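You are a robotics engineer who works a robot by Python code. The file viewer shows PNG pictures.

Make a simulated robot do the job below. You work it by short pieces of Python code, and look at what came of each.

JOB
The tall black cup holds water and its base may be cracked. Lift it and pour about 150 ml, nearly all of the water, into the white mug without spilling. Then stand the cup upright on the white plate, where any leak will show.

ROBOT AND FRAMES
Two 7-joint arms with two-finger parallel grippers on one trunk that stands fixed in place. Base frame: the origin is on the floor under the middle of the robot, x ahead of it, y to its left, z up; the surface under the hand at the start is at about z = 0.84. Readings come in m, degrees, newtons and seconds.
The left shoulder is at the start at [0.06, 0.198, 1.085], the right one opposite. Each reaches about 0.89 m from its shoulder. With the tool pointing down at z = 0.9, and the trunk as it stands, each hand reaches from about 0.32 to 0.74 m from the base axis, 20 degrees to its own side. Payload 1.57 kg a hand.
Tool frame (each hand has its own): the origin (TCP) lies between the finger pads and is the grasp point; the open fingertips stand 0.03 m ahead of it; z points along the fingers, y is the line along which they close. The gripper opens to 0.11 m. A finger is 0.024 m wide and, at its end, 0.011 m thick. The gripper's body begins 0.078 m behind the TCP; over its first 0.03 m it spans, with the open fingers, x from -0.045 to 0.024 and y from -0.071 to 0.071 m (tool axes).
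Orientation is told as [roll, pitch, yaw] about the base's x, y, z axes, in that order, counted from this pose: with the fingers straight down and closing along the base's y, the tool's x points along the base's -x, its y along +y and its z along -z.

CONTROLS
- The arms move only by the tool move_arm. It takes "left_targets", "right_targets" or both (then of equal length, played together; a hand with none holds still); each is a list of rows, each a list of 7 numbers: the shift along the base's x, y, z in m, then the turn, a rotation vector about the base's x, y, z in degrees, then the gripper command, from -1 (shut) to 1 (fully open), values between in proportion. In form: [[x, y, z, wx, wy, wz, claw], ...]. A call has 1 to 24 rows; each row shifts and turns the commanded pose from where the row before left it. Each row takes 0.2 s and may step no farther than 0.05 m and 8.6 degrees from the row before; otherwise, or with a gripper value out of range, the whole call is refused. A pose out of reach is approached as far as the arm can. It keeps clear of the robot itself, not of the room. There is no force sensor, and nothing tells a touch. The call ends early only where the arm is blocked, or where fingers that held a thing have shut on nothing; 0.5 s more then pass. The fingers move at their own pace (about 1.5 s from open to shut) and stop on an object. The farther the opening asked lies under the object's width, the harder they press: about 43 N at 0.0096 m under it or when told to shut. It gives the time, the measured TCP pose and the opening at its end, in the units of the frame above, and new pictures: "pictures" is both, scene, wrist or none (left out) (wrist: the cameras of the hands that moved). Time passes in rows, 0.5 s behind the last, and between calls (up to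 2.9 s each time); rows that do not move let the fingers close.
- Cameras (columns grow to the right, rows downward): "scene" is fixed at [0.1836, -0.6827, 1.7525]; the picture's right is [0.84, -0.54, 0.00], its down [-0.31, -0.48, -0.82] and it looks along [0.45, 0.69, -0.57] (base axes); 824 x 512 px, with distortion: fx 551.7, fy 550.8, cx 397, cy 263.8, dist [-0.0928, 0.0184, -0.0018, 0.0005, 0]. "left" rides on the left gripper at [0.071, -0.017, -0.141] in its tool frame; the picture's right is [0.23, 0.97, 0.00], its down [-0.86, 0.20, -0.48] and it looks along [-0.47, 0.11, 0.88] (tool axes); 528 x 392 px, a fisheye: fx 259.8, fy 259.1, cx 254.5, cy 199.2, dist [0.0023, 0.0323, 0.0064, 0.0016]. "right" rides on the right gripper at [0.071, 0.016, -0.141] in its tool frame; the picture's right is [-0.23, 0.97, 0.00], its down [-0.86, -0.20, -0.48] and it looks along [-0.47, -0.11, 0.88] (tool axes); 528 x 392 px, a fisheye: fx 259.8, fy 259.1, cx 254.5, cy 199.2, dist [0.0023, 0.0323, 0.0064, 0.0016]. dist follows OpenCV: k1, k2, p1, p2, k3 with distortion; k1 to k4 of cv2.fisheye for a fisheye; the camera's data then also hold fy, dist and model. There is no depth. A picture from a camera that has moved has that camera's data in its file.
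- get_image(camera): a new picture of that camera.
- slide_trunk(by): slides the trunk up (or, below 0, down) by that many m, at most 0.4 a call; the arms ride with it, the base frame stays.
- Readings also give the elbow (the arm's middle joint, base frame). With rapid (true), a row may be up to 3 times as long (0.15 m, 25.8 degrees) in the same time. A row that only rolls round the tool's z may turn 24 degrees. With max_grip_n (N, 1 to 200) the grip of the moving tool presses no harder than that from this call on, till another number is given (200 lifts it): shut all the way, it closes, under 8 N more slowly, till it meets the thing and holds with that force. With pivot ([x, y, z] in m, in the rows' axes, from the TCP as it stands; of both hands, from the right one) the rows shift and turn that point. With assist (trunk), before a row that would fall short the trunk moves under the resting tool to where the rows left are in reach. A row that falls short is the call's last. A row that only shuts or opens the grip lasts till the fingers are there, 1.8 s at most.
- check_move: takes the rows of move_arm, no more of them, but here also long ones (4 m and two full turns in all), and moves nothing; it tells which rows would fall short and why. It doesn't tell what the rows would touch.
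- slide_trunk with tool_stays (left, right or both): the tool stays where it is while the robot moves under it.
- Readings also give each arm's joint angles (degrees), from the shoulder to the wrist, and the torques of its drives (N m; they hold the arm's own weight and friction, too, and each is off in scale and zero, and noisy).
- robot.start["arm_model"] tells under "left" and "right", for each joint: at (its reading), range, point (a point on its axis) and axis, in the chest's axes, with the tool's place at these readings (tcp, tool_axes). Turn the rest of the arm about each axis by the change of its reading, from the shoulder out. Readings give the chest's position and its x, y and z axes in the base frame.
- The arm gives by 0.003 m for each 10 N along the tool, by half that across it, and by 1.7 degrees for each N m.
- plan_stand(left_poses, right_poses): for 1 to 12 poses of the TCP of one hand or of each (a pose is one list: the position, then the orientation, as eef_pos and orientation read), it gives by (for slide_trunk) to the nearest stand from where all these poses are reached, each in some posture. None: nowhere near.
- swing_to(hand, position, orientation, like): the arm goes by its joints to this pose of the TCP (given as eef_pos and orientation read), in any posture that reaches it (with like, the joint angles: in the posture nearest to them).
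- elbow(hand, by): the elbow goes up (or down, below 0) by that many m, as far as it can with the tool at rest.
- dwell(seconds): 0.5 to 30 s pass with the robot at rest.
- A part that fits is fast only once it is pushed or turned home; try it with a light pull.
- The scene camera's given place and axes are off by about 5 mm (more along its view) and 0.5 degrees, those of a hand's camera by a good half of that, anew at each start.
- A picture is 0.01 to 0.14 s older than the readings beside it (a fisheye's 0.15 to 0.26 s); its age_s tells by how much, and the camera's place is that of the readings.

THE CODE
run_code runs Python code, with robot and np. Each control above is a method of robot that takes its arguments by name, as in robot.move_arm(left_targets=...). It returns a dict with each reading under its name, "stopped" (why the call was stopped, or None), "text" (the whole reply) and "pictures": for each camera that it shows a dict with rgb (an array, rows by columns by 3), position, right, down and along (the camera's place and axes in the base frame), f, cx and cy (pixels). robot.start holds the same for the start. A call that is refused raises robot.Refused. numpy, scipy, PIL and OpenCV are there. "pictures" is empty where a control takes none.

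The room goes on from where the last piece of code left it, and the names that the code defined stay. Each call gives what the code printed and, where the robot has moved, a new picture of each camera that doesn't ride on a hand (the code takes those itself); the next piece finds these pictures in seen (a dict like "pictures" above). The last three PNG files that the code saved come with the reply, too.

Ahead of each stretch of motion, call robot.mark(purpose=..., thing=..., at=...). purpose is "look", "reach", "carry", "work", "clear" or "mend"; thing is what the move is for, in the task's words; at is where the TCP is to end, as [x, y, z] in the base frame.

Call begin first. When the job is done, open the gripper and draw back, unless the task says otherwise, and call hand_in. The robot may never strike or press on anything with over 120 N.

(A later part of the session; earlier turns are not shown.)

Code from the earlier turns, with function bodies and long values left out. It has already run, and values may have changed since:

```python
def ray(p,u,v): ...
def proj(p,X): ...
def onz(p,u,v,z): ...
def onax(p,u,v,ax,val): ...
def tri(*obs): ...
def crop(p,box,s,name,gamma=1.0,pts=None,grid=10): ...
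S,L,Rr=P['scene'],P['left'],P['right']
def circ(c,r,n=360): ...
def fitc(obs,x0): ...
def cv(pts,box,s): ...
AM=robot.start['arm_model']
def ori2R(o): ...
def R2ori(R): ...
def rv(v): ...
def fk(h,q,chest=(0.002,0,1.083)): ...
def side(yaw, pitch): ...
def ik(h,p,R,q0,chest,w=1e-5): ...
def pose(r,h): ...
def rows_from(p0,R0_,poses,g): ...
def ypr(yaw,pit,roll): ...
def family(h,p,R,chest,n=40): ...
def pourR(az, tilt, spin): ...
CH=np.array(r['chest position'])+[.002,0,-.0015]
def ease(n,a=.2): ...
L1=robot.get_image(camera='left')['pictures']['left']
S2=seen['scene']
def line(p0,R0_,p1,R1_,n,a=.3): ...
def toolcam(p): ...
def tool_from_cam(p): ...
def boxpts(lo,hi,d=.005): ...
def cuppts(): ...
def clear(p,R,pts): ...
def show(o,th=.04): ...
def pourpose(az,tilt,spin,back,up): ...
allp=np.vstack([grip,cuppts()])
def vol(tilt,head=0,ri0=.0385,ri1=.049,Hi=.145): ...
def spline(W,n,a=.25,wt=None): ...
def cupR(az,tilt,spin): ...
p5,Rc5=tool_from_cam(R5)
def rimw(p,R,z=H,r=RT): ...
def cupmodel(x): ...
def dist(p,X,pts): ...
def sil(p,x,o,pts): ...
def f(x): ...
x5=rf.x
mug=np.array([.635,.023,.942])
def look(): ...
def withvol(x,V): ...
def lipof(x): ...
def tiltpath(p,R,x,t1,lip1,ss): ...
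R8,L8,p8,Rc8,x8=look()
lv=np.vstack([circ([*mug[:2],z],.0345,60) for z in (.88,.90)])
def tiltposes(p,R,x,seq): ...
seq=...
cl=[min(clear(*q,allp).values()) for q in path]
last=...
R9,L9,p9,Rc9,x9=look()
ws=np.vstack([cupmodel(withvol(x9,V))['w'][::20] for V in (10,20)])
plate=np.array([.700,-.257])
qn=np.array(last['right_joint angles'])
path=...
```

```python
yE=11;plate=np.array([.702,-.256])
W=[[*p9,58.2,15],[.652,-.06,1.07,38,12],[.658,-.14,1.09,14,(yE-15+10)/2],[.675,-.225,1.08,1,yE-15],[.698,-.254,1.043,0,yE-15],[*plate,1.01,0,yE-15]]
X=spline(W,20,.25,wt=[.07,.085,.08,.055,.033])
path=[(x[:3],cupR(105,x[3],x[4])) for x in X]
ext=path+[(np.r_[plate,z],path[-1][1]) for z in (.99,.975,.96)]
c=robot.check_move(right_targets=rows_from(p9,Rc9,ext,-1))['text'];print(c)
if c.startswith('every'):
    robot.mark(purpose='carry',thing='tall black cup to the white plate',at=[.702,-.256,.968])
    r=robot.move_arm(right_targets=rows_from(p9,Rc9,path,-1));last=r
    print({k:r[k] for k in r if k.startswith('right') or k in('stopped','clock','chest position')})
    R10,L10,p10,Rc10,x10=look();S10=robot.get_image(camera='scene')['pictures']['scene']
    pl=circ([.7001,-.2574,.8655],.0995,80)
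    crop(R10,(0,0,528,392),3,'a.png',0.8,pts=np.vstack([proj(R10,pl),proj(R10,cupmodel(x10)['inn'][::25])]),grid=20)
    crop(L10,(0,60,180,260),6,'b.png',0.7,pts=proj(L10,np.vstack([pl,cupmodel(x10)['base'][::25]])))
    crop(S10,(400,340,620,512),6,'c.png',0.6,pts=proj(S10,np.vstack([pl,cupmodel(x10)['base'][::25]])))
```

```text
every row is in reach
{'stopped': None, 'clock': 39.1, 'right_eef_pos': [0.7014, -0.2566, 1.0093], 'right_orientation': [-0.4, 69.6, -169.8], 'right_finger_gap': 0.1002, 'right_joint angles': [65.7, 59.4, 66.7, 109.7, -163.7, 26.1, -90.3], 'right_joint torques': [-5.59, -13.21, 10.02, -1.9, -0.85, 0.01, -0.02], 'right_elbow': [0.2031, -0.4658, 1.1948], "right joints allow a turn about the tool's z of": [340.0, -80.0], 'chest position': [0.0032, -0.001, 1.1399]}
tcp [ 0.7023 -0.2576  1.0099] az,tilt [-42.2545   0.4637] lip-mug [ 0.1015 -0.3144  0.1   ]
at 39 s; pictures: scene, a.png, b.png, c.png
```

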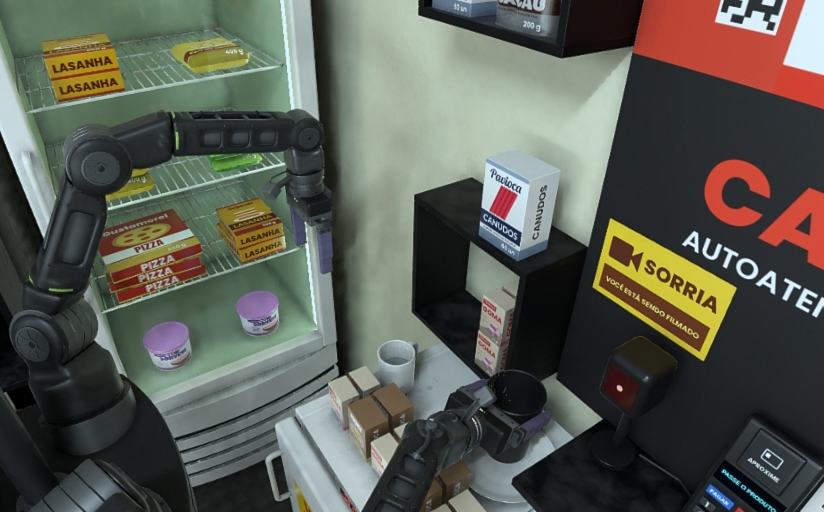

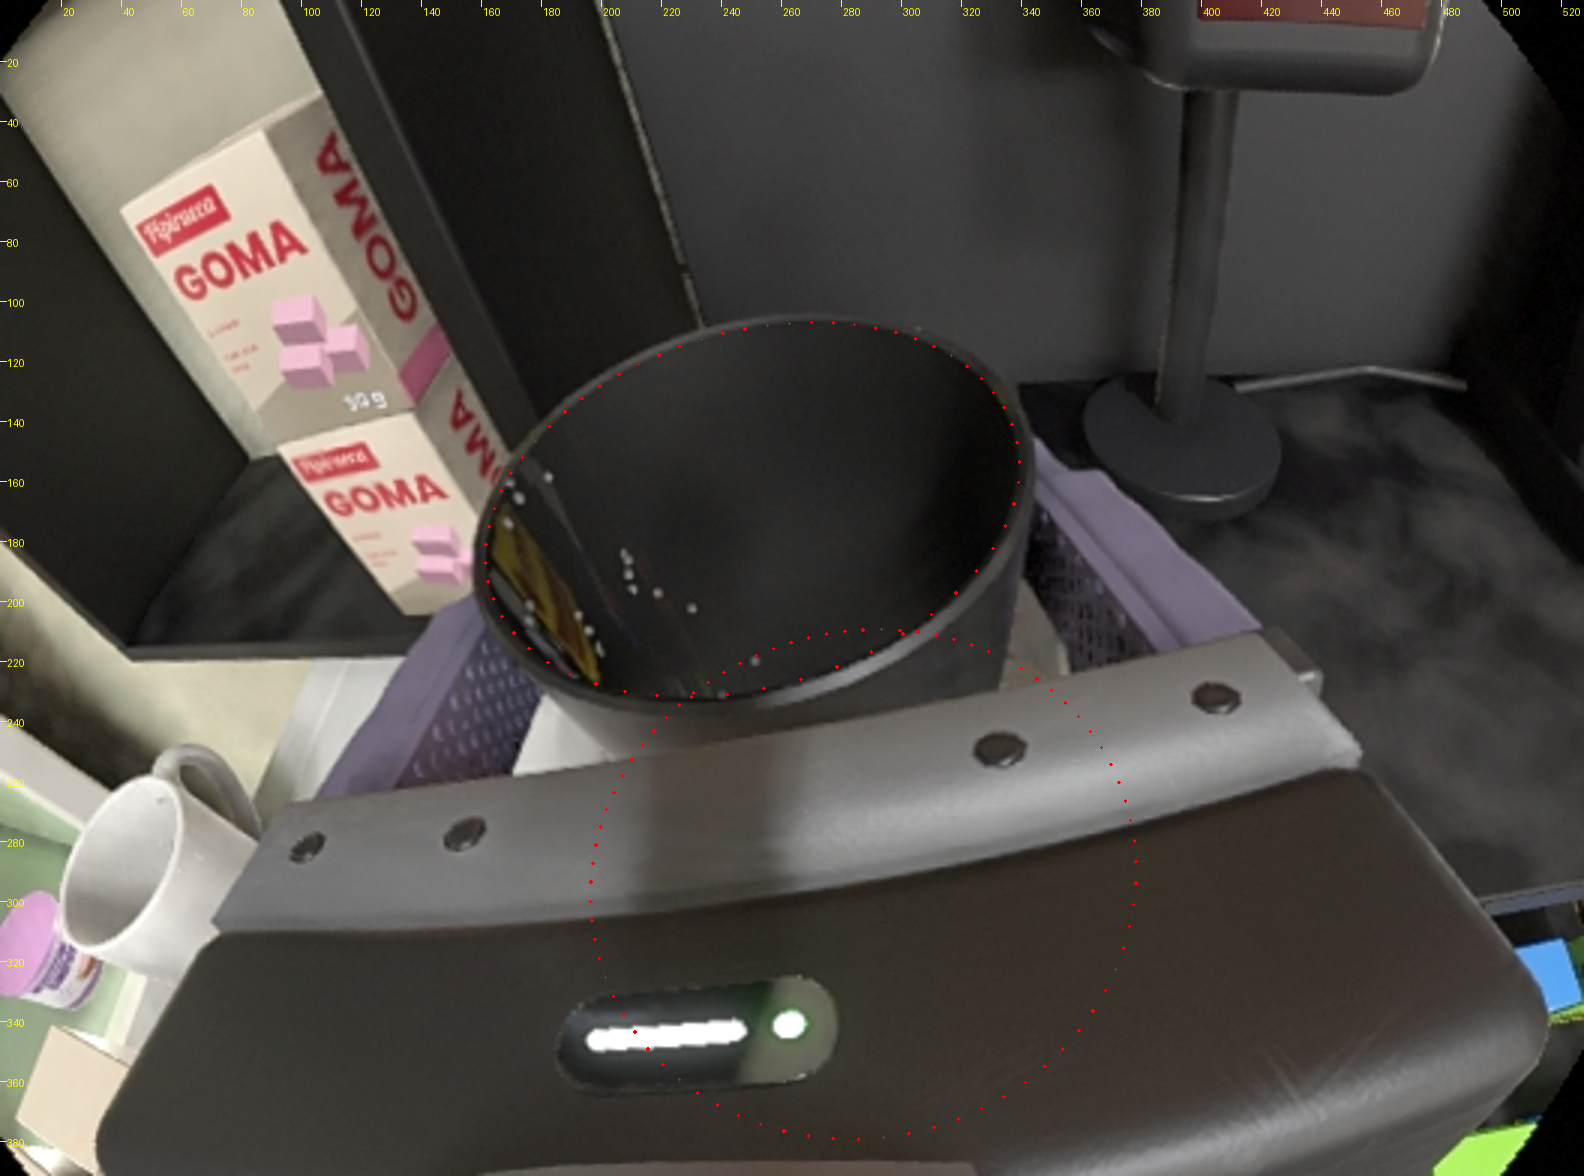

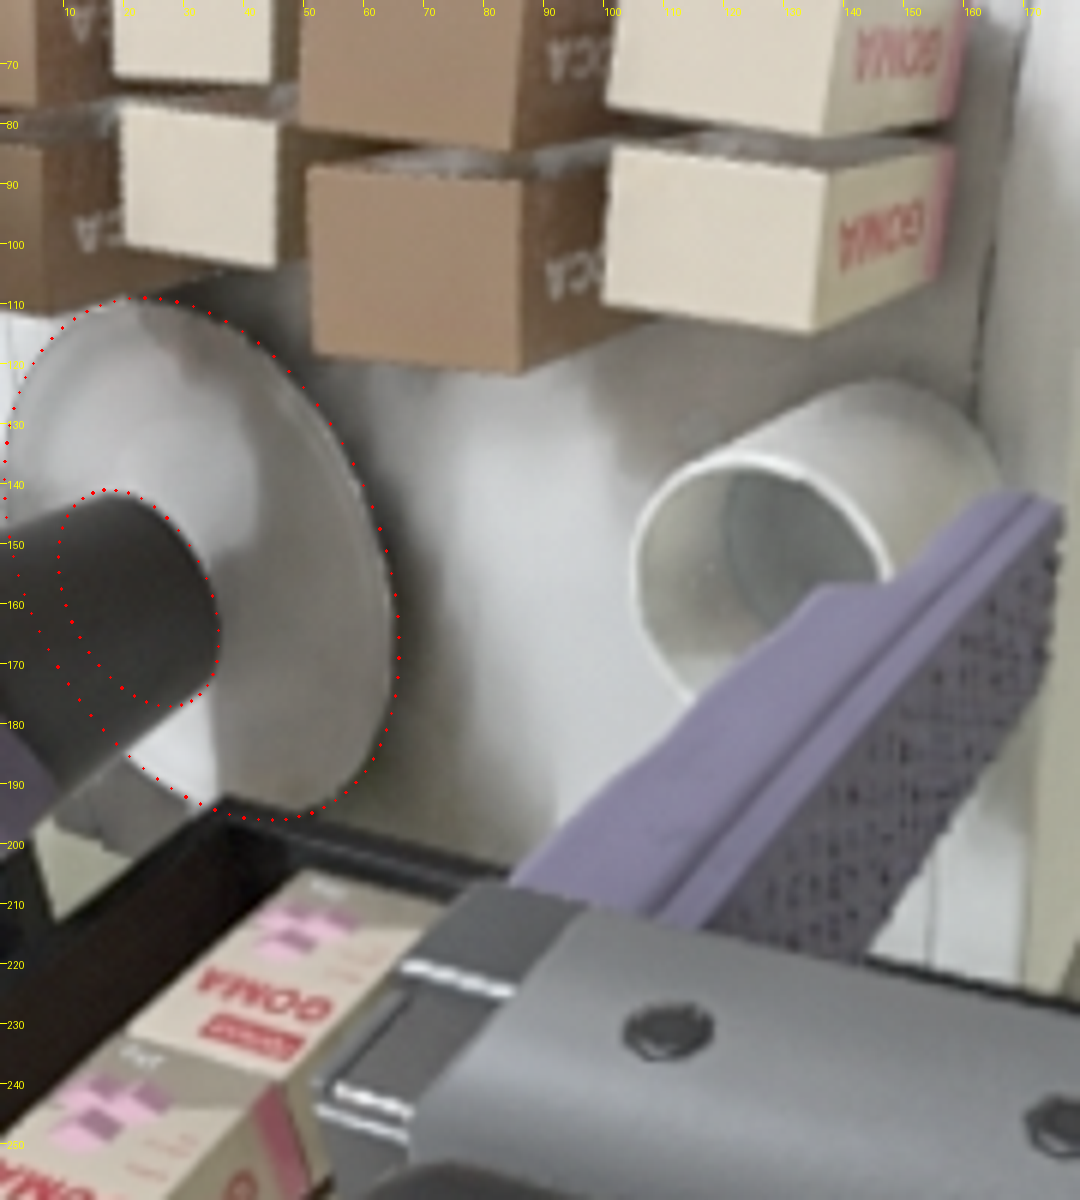

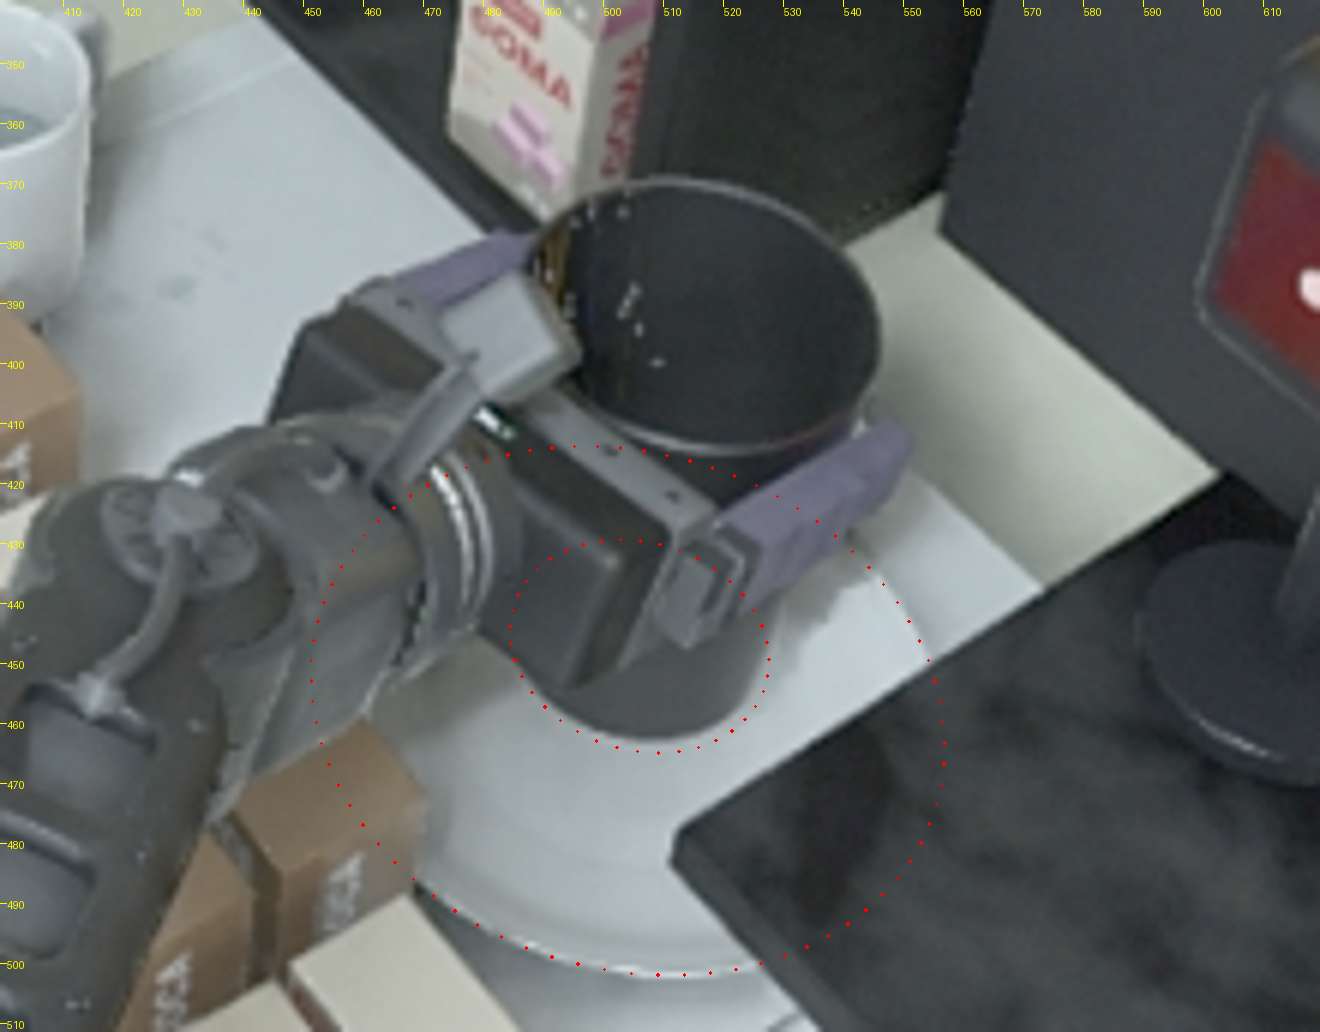

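```python
print('kiosk cable',tri((S,639,454.3),(R10,412,129)),tri((S,678.5,479.7),(R10,456.5,122.5)))
print('counter',tri((S,343,429.5),(Rr,367.5,127)),tri((S,388,492.5),(Rr,262,145.5)))
t=onz(L,121.5,52.8,.934);print(t,onax(L,149.5,55.5,1,t[1]))
t=onz(S,388.5,464,.934);print(t,onax(S,388,492.5,1,t[1]))
print('cup base',cupmodel(x10)['base'].mean(0))
def enh(p,box,s,name,lo,hi,pts=None):
    q=dict(p);q['rgb']=np.clip((p['rgb'].astype(float)-lo)/(hi-lo)*255,0,255).astype(np.uint8);crop(q,box,s,name,1,pts)
fl=np.vstack([circ([.7001,-.2574,.85],r_,40) for r_ in (.06,)])
enh(S2,(440,400,570,512),8,'a.png',110,200,proj(S2,fl))
enh(L1,(0,100,80,205),9,'b.png',150,235,proj(L1,fl))
crop(Rr,(180,110,440,230),5,'c.png',2)
```

```text
kiosk cable (array([ 0.8608, -0.4247,  0.9335]), [0.0004, 0.0004]) (array([ 0.875 , -0.4977,  0.9327]), [0.0003, 0.0003])
counter (array([ 0.4758, -0.0323,  0.8575]), [0.0002, 0.0002]) (array([ 0.4767, -0.1972,  0.8511]), [0.0016, 0.0016])
[0.4803 0.0276 0.934 ] [0.4814 0.0276 0.8463]
[ 0.4815 -0.1953  0.934 ] [ 0.4794 -0.1953  0.8481]
cup base [ 0.7003 -0.2586  0.8919]
at 39 s; pictures: a.png, b.png, c.png
```

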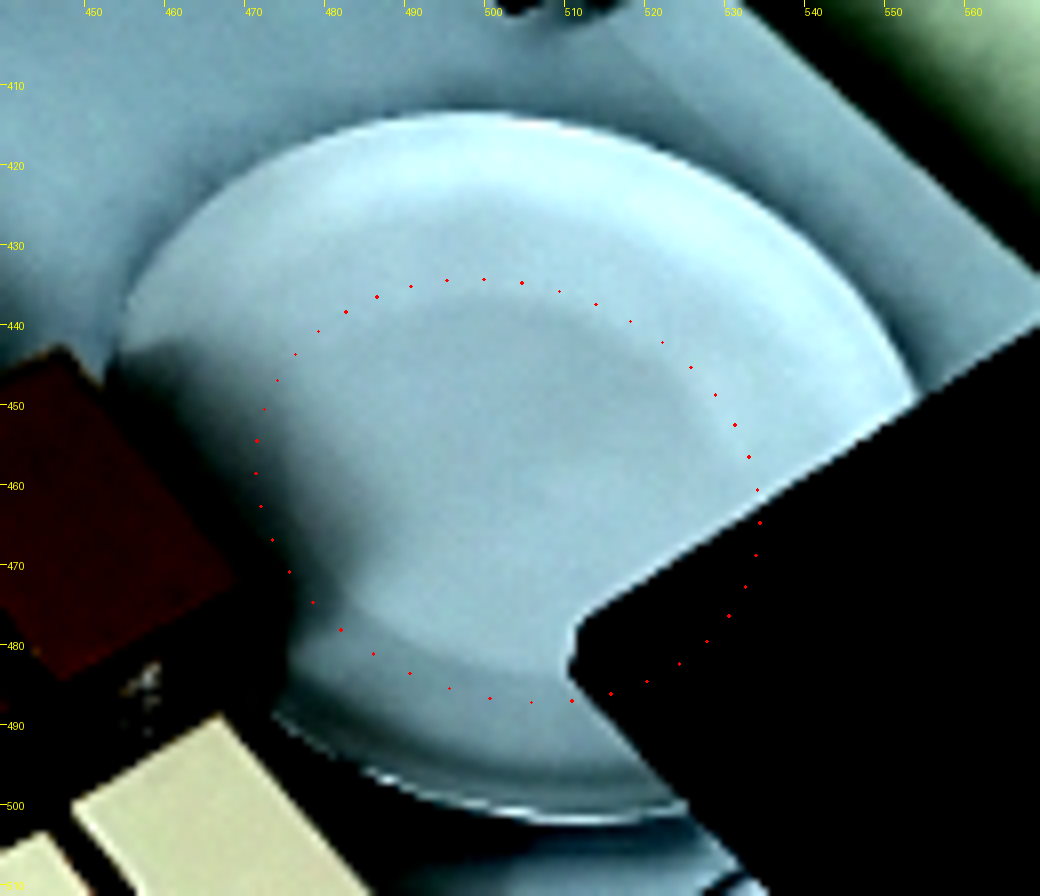

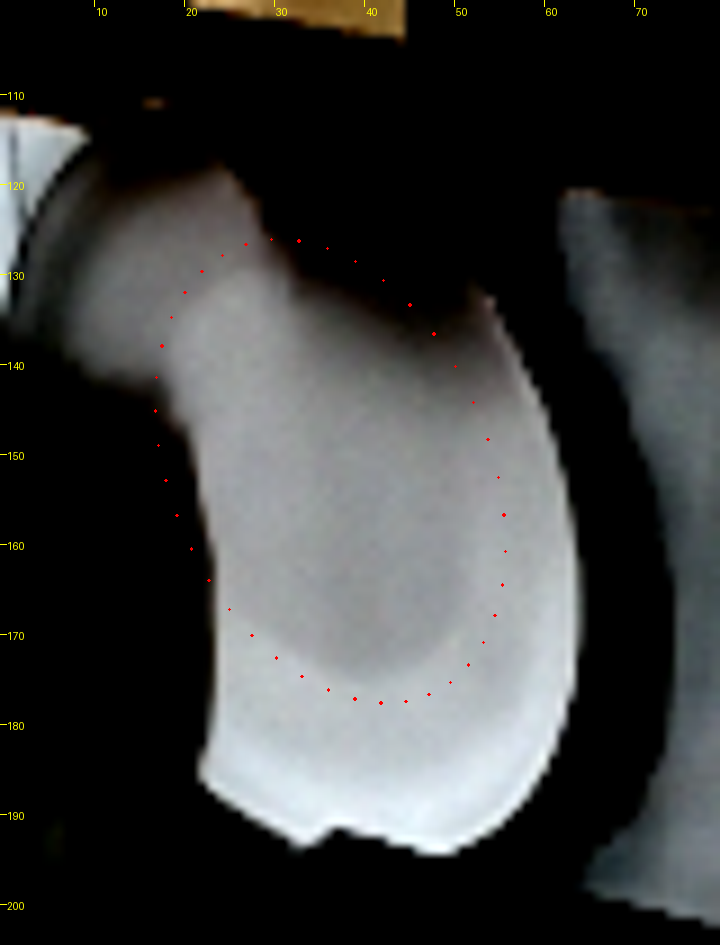

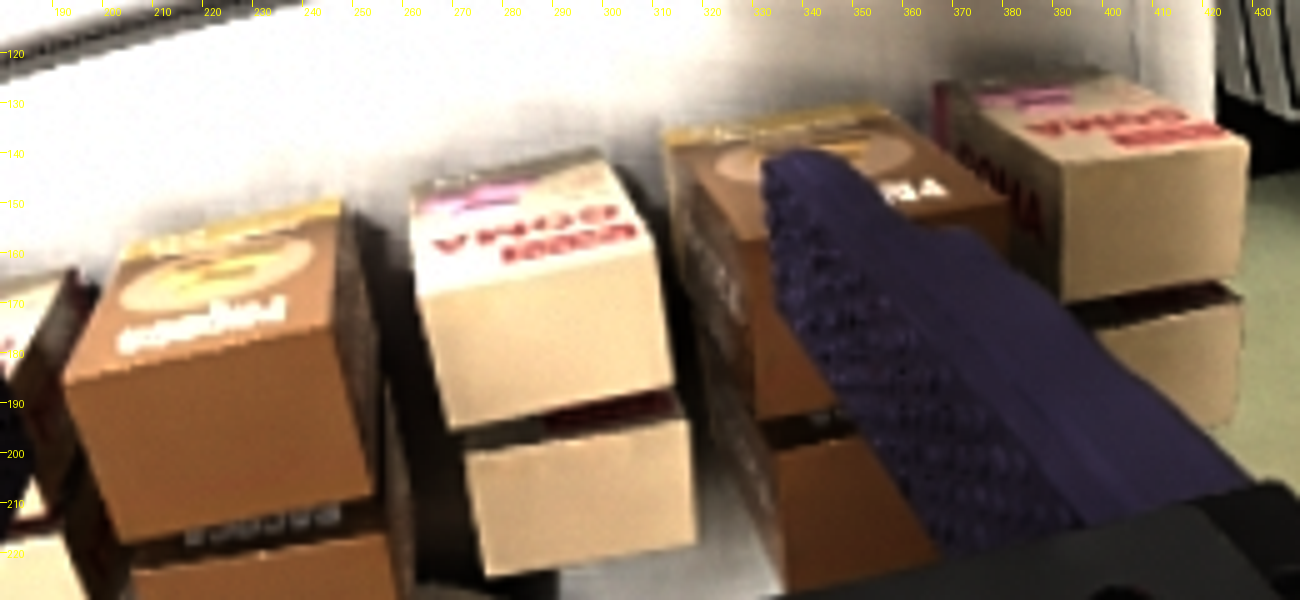

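```python
dz=np.array([.003,.007,.009,.008,.006,.004,.0025,.0015,.0005]);print(dz.sum())
rows=[[0,float(.001*d/dz.sum()),float(-d),0,0,0,-1] for d in dz]
robot.mark(purpose='carry',thing='tall black cup to the white plate',at=[.702,-.256,.968])
r=robot.move_arm(right_targets=rows);last=r
print({k:r[k] for k in r if k.startswith('right') or k in('stopped','clock','chest position')})
R11,L11,p11,Rc11,x11=look();S11=robot.get_image(camera='scene')['pictures']['scene']
print('cup base',cupmodel(x11)['base'].mean(0))
crop(R11,(100,60,430,290),3,'a.png',0.7,pts=proj(R11,cupmodel(x11)['inn'][::25]),grid=20)
crop(L11,(0,90,110,220),8,'b.png',0.8,pts=proj(L11,cupmodel(x11)['base'][::25]))
crop(S11,(400,360,600,512),6,'c.png',0.6,pts=proj(S11,cupmodel(x11)['base'][::25]))
```

```text
0.0415
{'stopped': None, 'clock': 41.2, 'right_eef_pos': [0.6999, -0.2544, 0.971], 'right_orientation': [-0.3, 69.5, -169.5], 'right_finger_gap': 0.1002, 'right_joint angles': [69.5, 73.9, 71.8, 108.5, -161.9, 29.2, -106.8], 'right_joint torques': [-4.99, -12.79, 10.69, 0.22, -0.9, -0.45, -0.07], 'right_elbow': [0.1982, -0.4747, 1.1185], "right joints allow a turn about the tool's z of": [340.0, -70.0], 'chest position': [0.001, -0.0015, 1.1382]}
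tcp [ 0.7017 -0.2556  0.97  ] az,tilt [-46.8921      nan] lip-mug [nan nan nan]
cup base [nan nan nan]
at 41 s; pictures: scene, a.png, b.png, c.png
```

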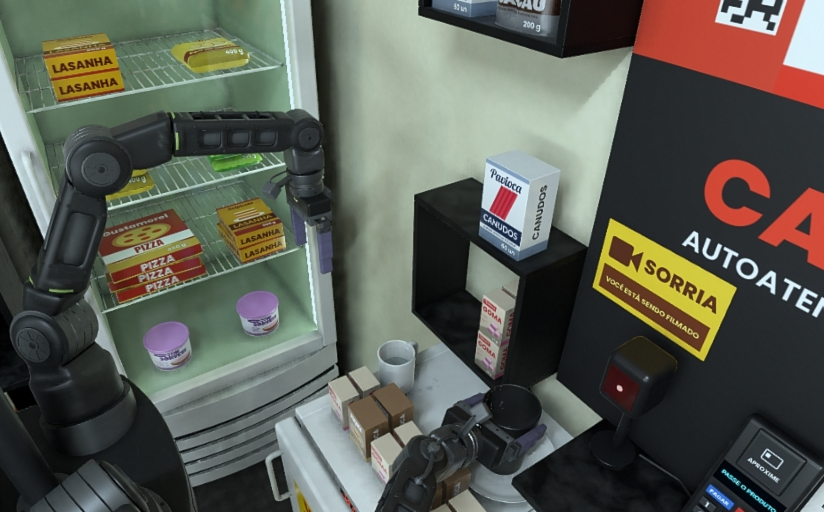

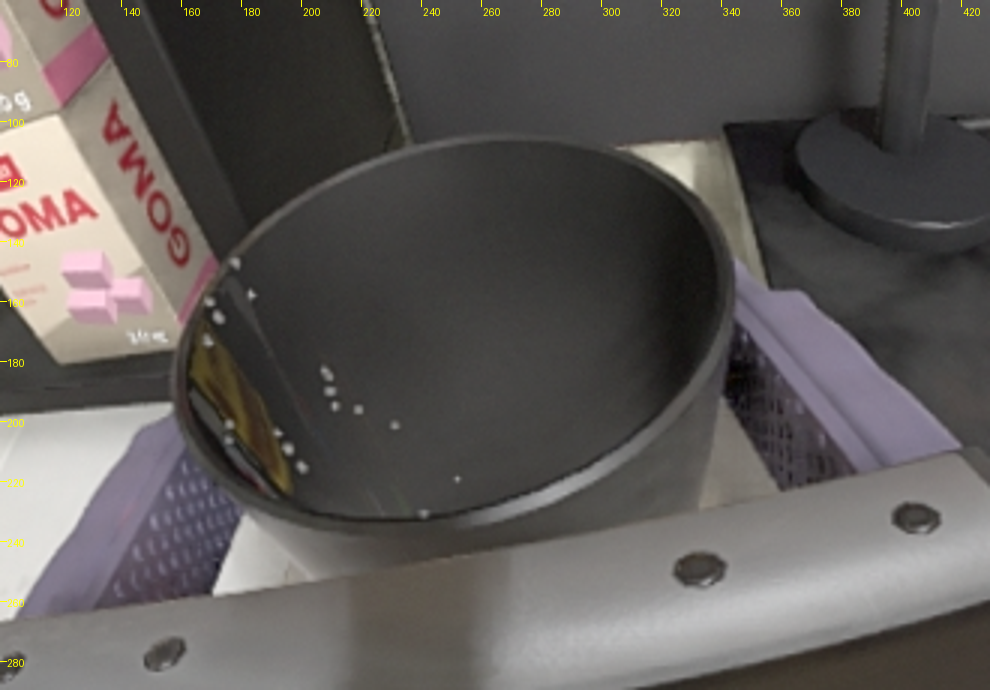

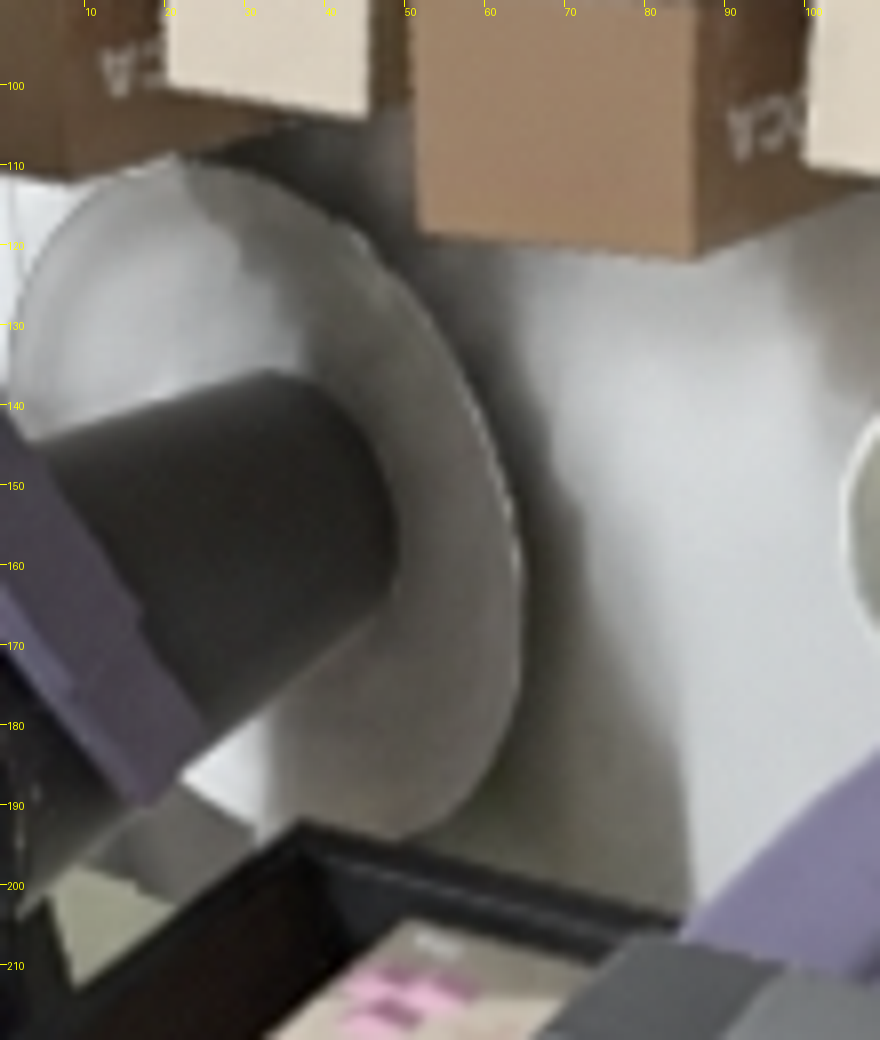

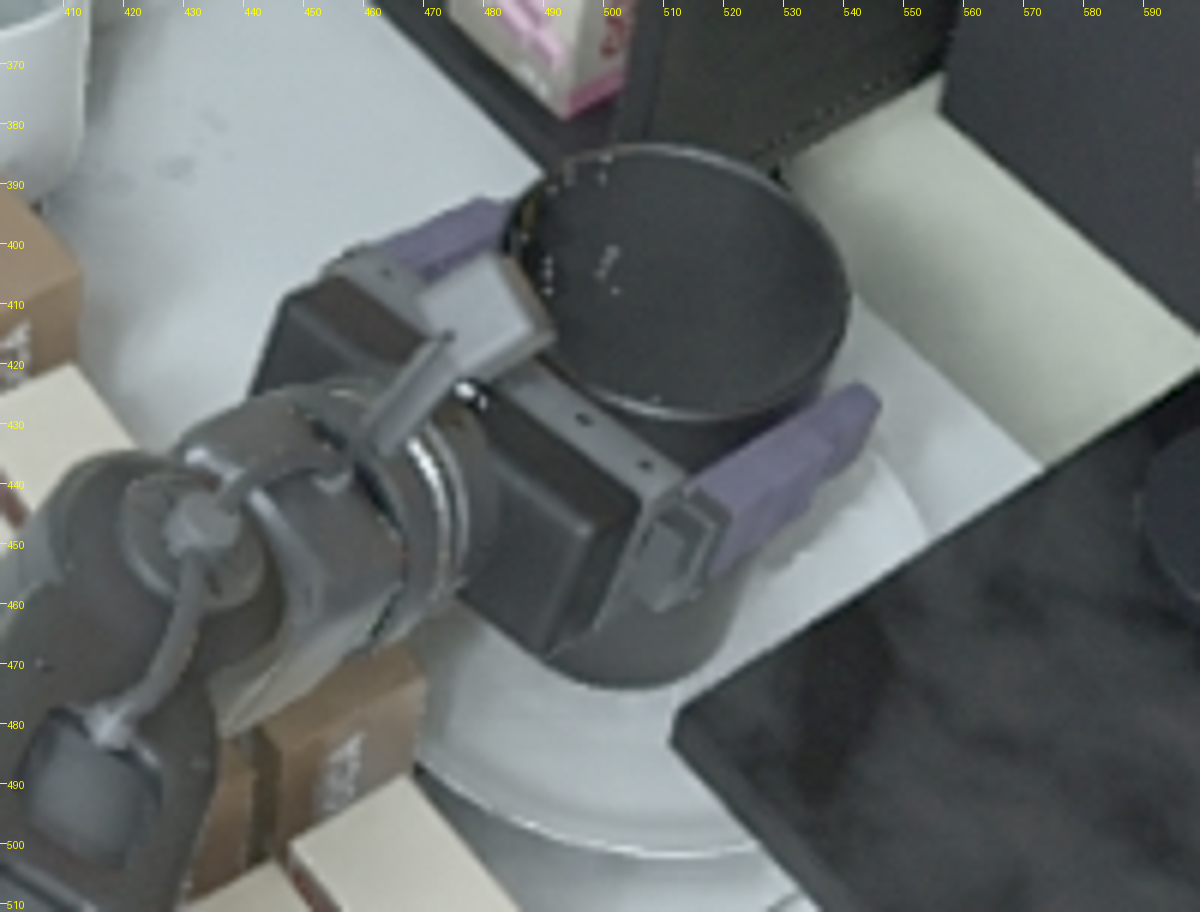

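```python
def axes(q):
    m=AM['right'];R=np.eye(3);A=[]
    for i in range(7):
        a=np.array(m['axis'][i]);A.append(R@a);R=R@rv(a*(q[i]-m['at'][i]))
    return np.array(A)
for n,q,t in [('pre',[-30.8,28.5,5.3,68.3,-63.2,35.8,-132.3],[-.53,-.8]),('open',[-26.6,52.7,10.0,35.4,-56.9,38.5,-146.8],[-.61,-1.16]),('full',[-26.0,35.1,-10.8,118.0,-156.4,37.7,-83.3],[-.74,1.88]),('poured',[-33.4,37.5,-12.8,117.6,-146.4,41.8,-92.1],[-.75,1.48]),('hover',[65.7,59.4,66.7,109.7,-163.7,26.1,-90.3],[-.85,.01]),('now',last['right_joint angles'],[-.9,-.45])]:
    A=axes(q);R=fk('right',q)[1];k=A[4:6]@np.cross(R[:,2],[0,0,1]);print(n,k,t,np.array(t)/k,(k@t)/(k@k))
def basew(p,R): return (cupmodel(x5)['base']-p5)@Rc5@R.T+p
print(basew(p11,Rc11).mean(0),basew(p11,Rc11)[:,2].min())
enh(S11,(470,440,560,500),12,'a.png',40,200,proj(S11,basew(p11,Rc11)[::25]))
enh(L11,(10,120,70,190),12,'b.png',0,120,proj(L11,basew(p11,Rc11)[::25]))
```

```text
pre [-0.4083 -0.6292] [-0.53, -0.8] [1.2982 1.2715] 1.279447414983053
open [-0.3192 -0.7873] [-0.61, -1.16] [1.9109 1.4733] 1.5351173752391645
full [-0.2569  0.8157] [-0.74, 1.88] [2.8803 2.3047] 2.3566297570156793
poured [-0.3031  0.807 ] [-0.75, 1.48] [2.4745 1.8339] 1.9131185446519403
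hover [-0.4129 -0.0054] [-0.85, 0.01] [ 2.0585 -1.8423] 2.057852543013023
now [-0.4382 -0.2715] [-0.9, -0.45] [2.0537 1.6574] 1.9437724646775614
[ 0.7    -0.2567  0.852 ] 0.8517386945482984
at 41 s; pictures: a.png, b.png
```

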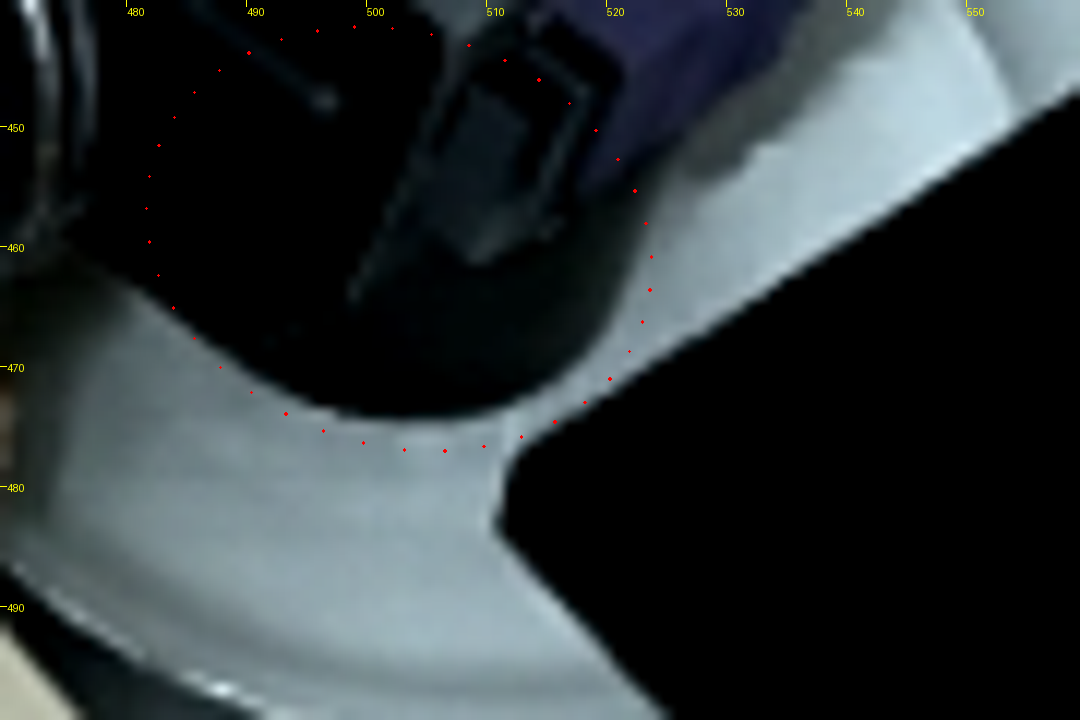

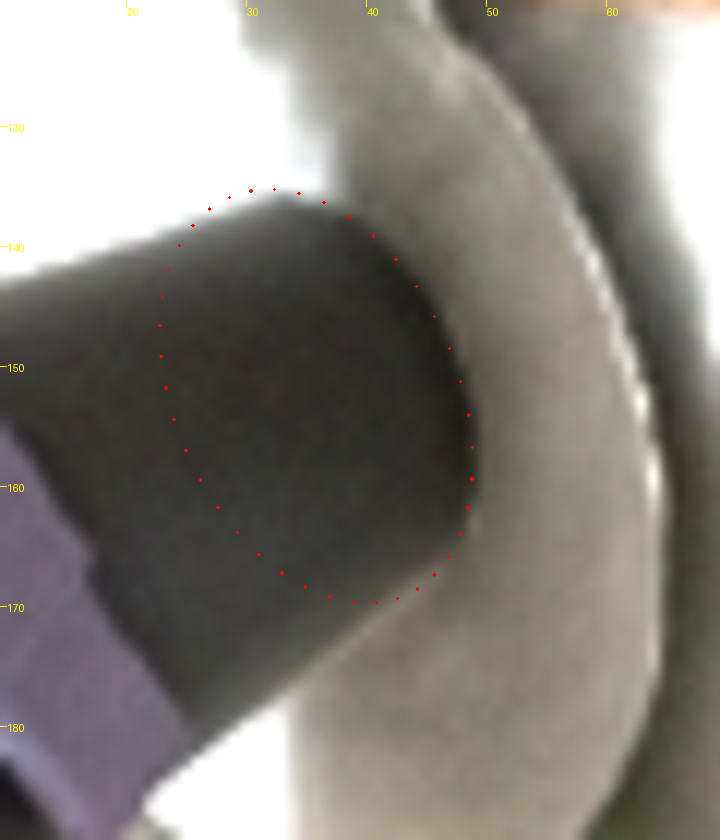

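```python
r=robot.move_arm(right_targets=[[.0004,-.0003,-.0015,0,0,0,-1],[.0004,-.0003,-.0015,0,0,0,-1],[0,0,-.001,0,0,0,-1]]);last=r
print({k:r[k] for k in r if k.startswith('right') or k in('stopped','clock','chest position')})
def load(r):
    q=r['right_joint angles'];t=np.array(r['right_joint torques'][4:6]);k=axes(q)[4:6]@np.cross(fk('right',q)[1][:,2],[0,0,1]);return t/k,(k@t)/(k@k)
print(load(r))
R12=robot.get_image(camera='right')['pictures']['right'];p12,Rc12=tool_from_cam(R12);print(p12,R2ori(Rc12))
S12=robot.get_image(camera='scene')['pictures']['scene']
enh(S12,(470,440,560,500),12,'a.png',40,200,proj(S12,basew(p11,Rc11)[::25]))
crop(R12,(100,60,430,290),3,'b.png',0.7,grid=20)
```

```text
{'stopped': None, 'clock': 42.1, 'right_eef_pos': [0.7001, -0.2546, 0.9706], 'right_orientation': [-0.6, 69.8, -169.8], 'right_finger_gap': 0.1002, 'right_joint angles': [70.6, 77.9, 74.3, 108.2, -159.4, 30.0, -113.3], 'right_joint torques': [-3.63, -10.8, 6.01, -0.33, -0.05, 0.28, -0.12], 'right_elbow': [0.1962, -0.4747, 1.0994], "right joints allow a turn about the tool's z of": [340.0, -60.0], 'chest position': [0.0013, -0.001, 1.139]}
(array([ 0.1161, -0.7486]), np.float64(-0.25576595764200405))
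[ 0.7029 -0.2542  0.9696] [  -0.731    69.6698 -170.0471]
at 42 s; pictures: scene, a.png, b.png
```

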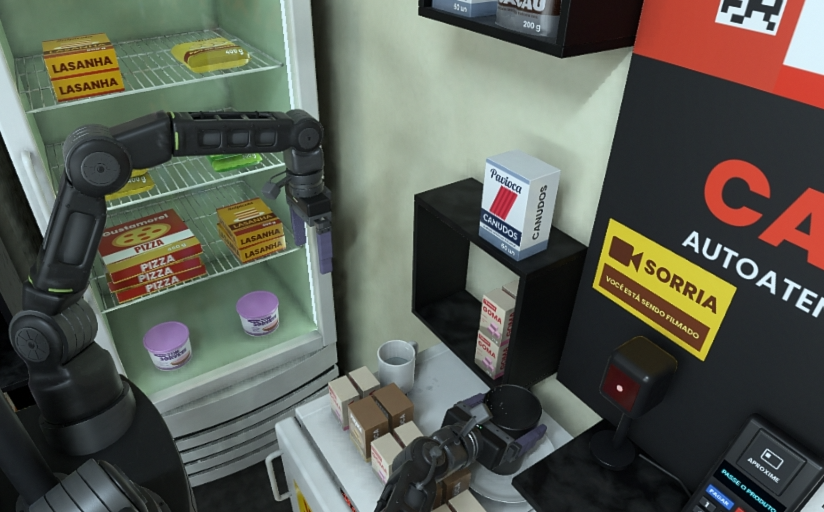

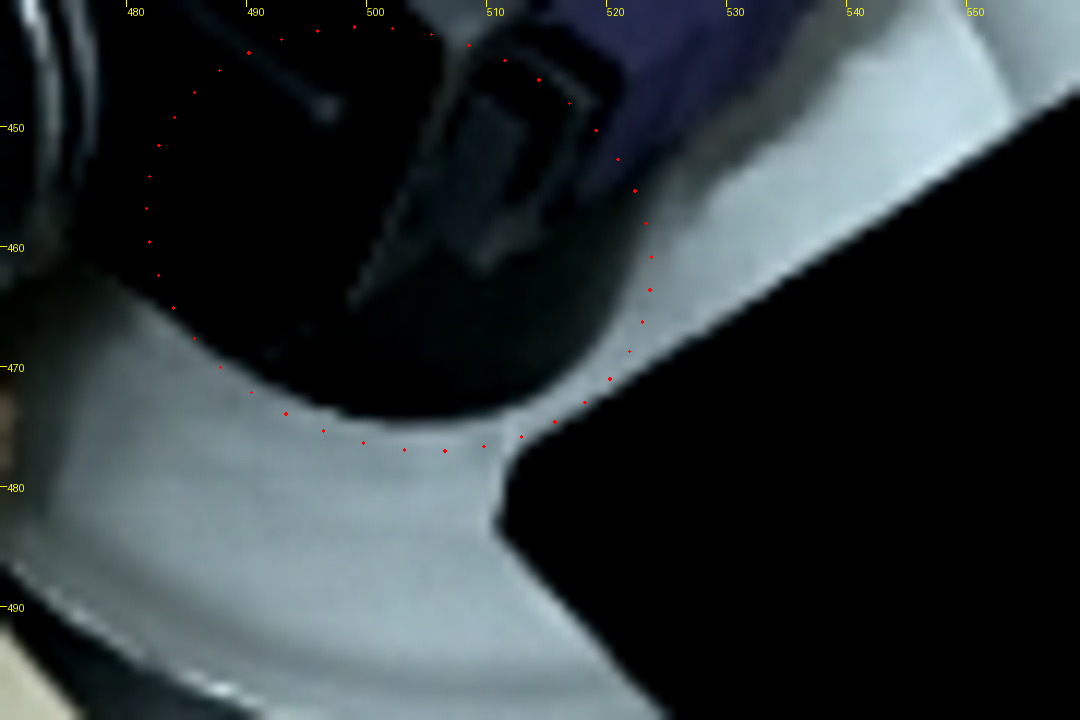

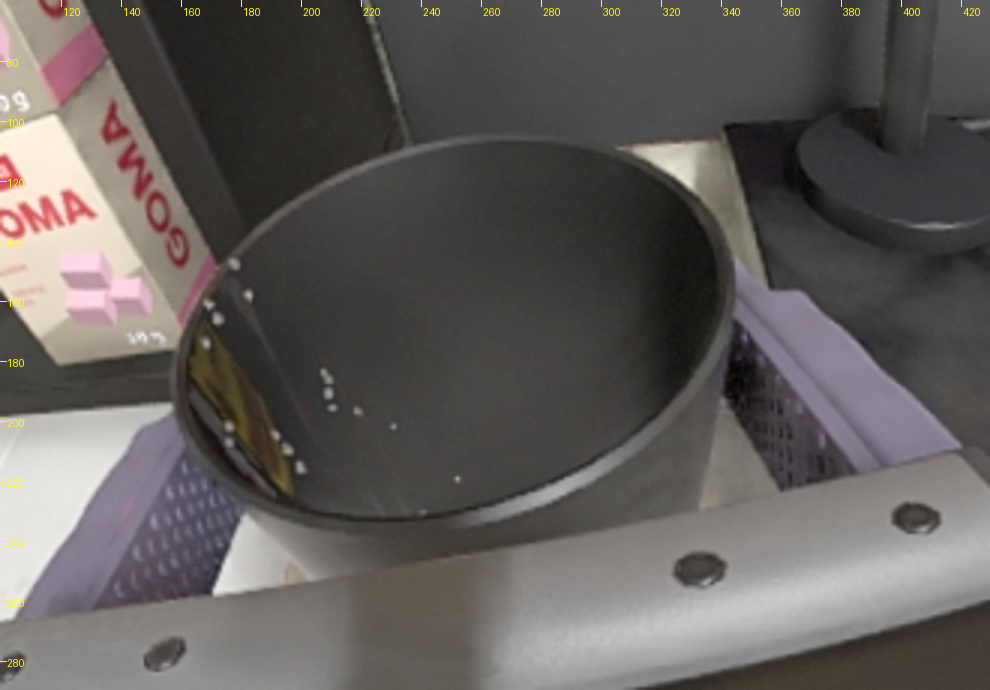

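```python
Rf=cupR(105,0,yE-15);d=-Rf[:,2]
steps=[.003,.007,.011,.015,.019,.022,.022,.018,.011,.004]
ups=[.0005,.001,.001,.002,.004,.007,.008,.007,.004,.001]
rows=[[float(x) for x in np.r_[d*s+[0,0,u],0,0,0,1]] for s,u in zip(steps,ups)]
end=p12+np.array(rows)[:,:3].sum(0)
c=robot.check_move(right_targets=rows)['text'];print(c,end)
if c.startswith('every'):
    robot.mark(purpose='clear',thing='tall black cup',at=[float(x) for x in end])
    r=robot.move_arm(right_targets=[[0,0,0,0,0,0,1]]+rows);last=r
    print({k:r[k] for k in r if k.startswith('right') or k in('stopped','clock')})
    R13=robot.get_image(camera='right')['pictures']['right'];L13=robot.get_image(camera='left')['pictures']['left'];S13=robot.get_image(camera='scene')['pictures']['scene']
    crop(R13,(0,0,528,392),2,'a.png',0.8,pts=proj(R13,circ([.702,-.255,1.0025],.051,40)),grid=0)
    crop(L13,(0,30,200,250),5,'b.png',0.8,grid=0)
    crop(S13,(320,320,580,512),5,'c.png',0.8,grid=0)
```

```text
every row is in reach [ 0.5811 -0.2771  1.0506]
{'stopped': None, 'clock': 45.1, 'right_eef_pos': [0.5795, -0.278, 1.0462], 'right_orientation': [-0.9, 69.8, -170.1], 'right_finger_gap': 0.1101, 'right_joint angles': [94.0, 63.2, 87.4, 134.2, -150.7, 31.1, -109.7], 'right_joint torques': [-3.43, -9.8, 8.17, -1.1, -0.68, -0.43, -0.01], 'right_elbow': [0.0781, -0.506, 1.1762], "right joints allow a turn about the tool's z of": [340.0, -80.0]}
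at 45 s; pictures: scene, a.png, b.png, c.png
```

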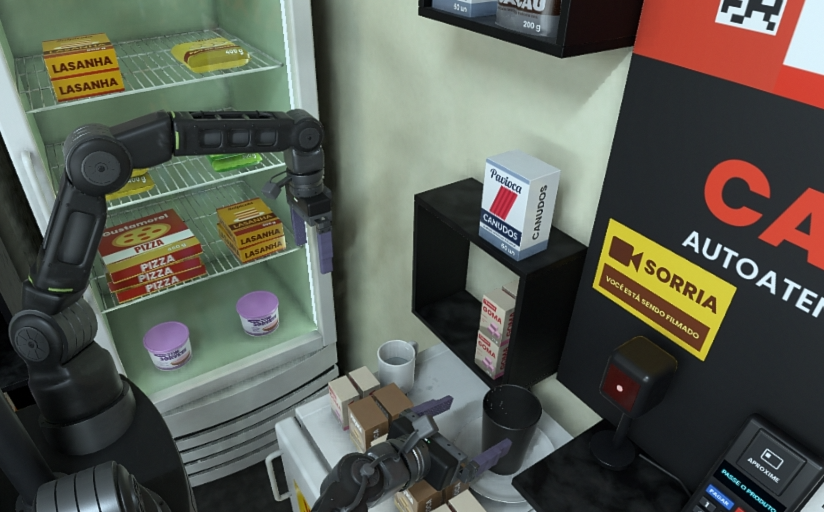

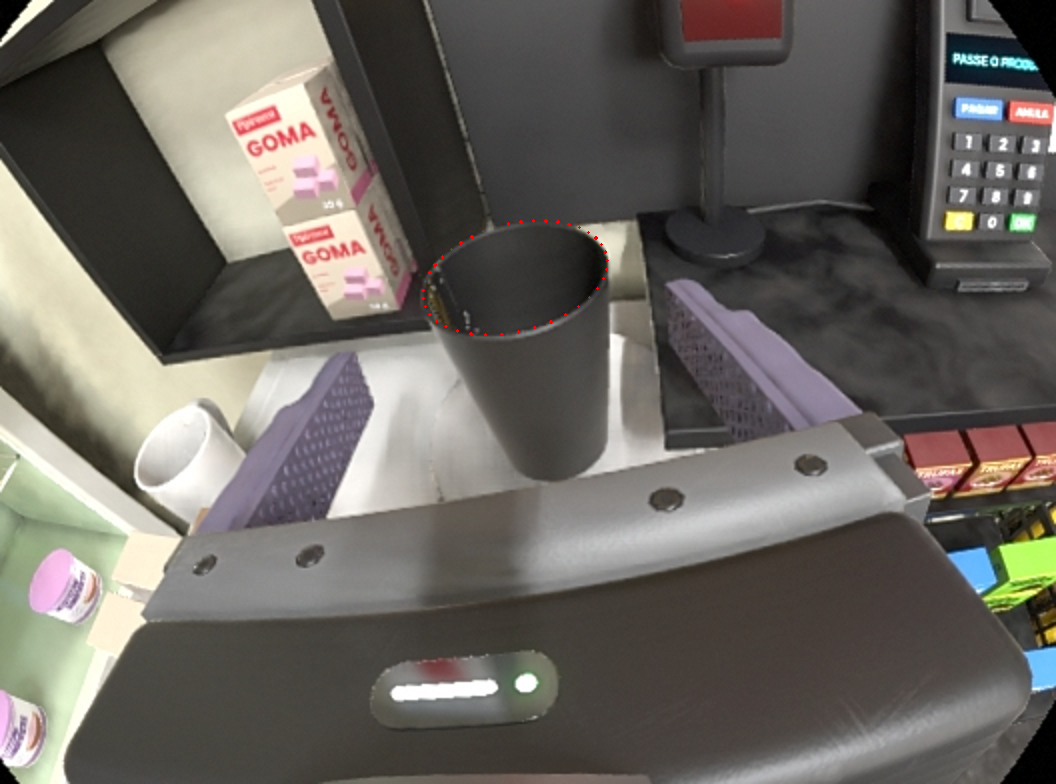

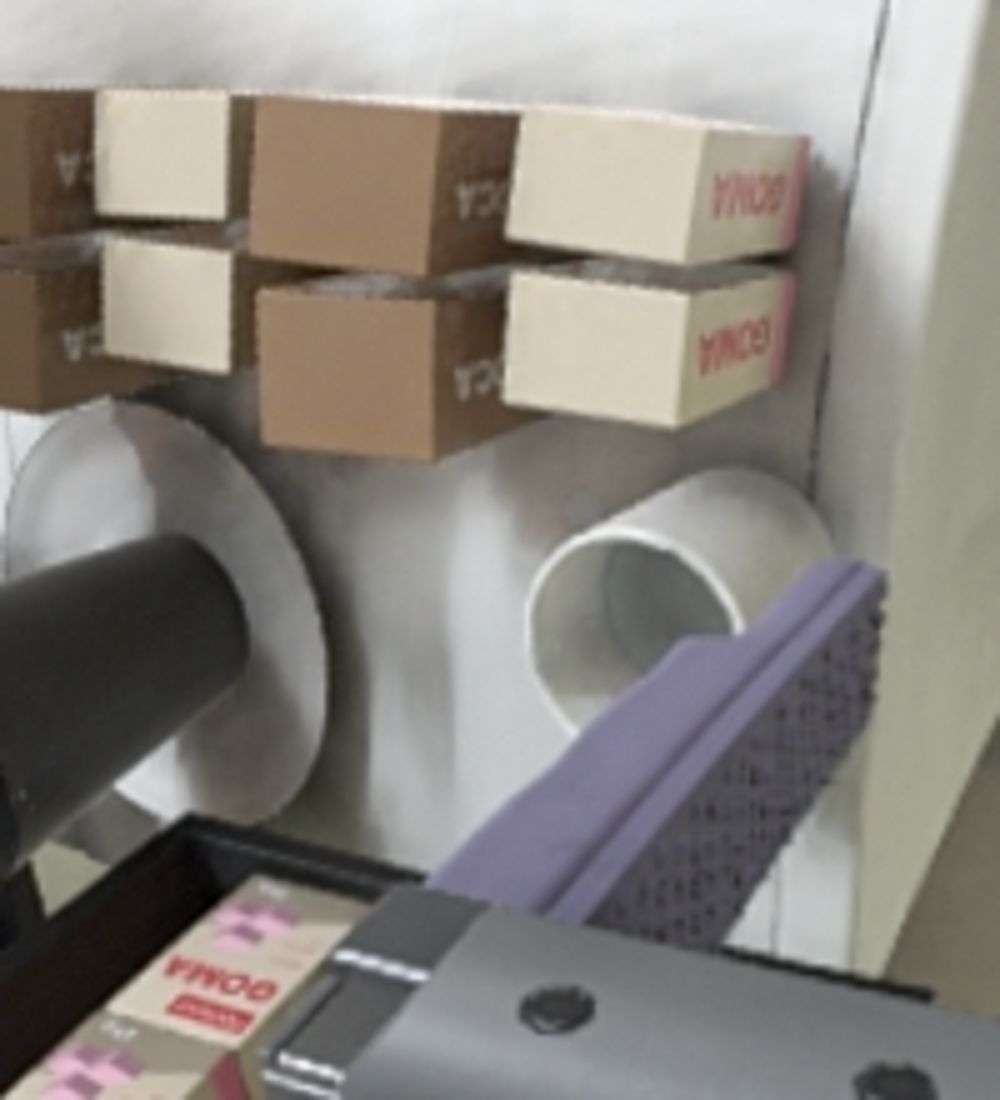

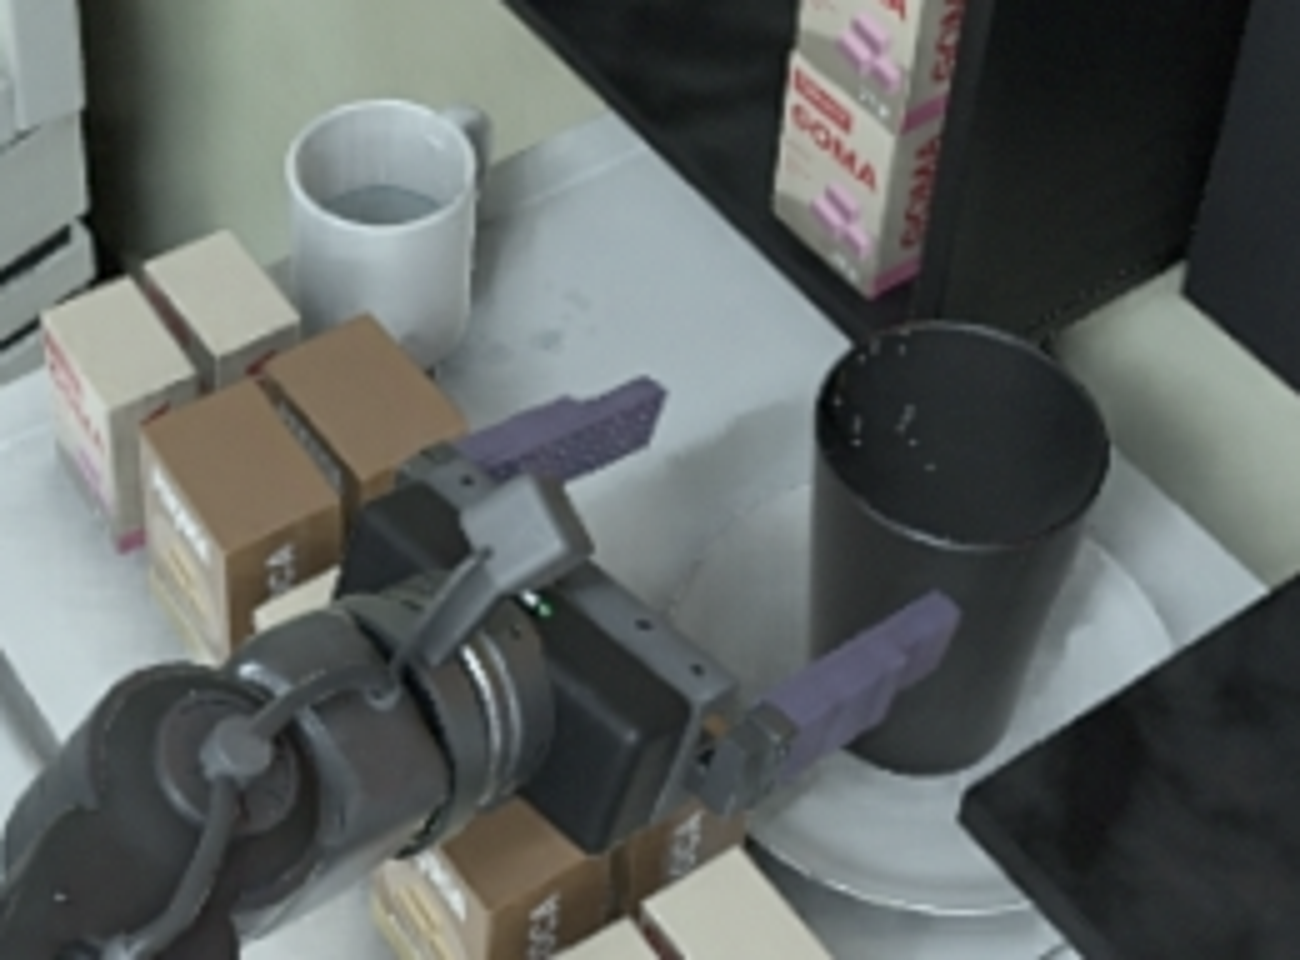

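Request:
hand_in()

```text
Handed in.
```

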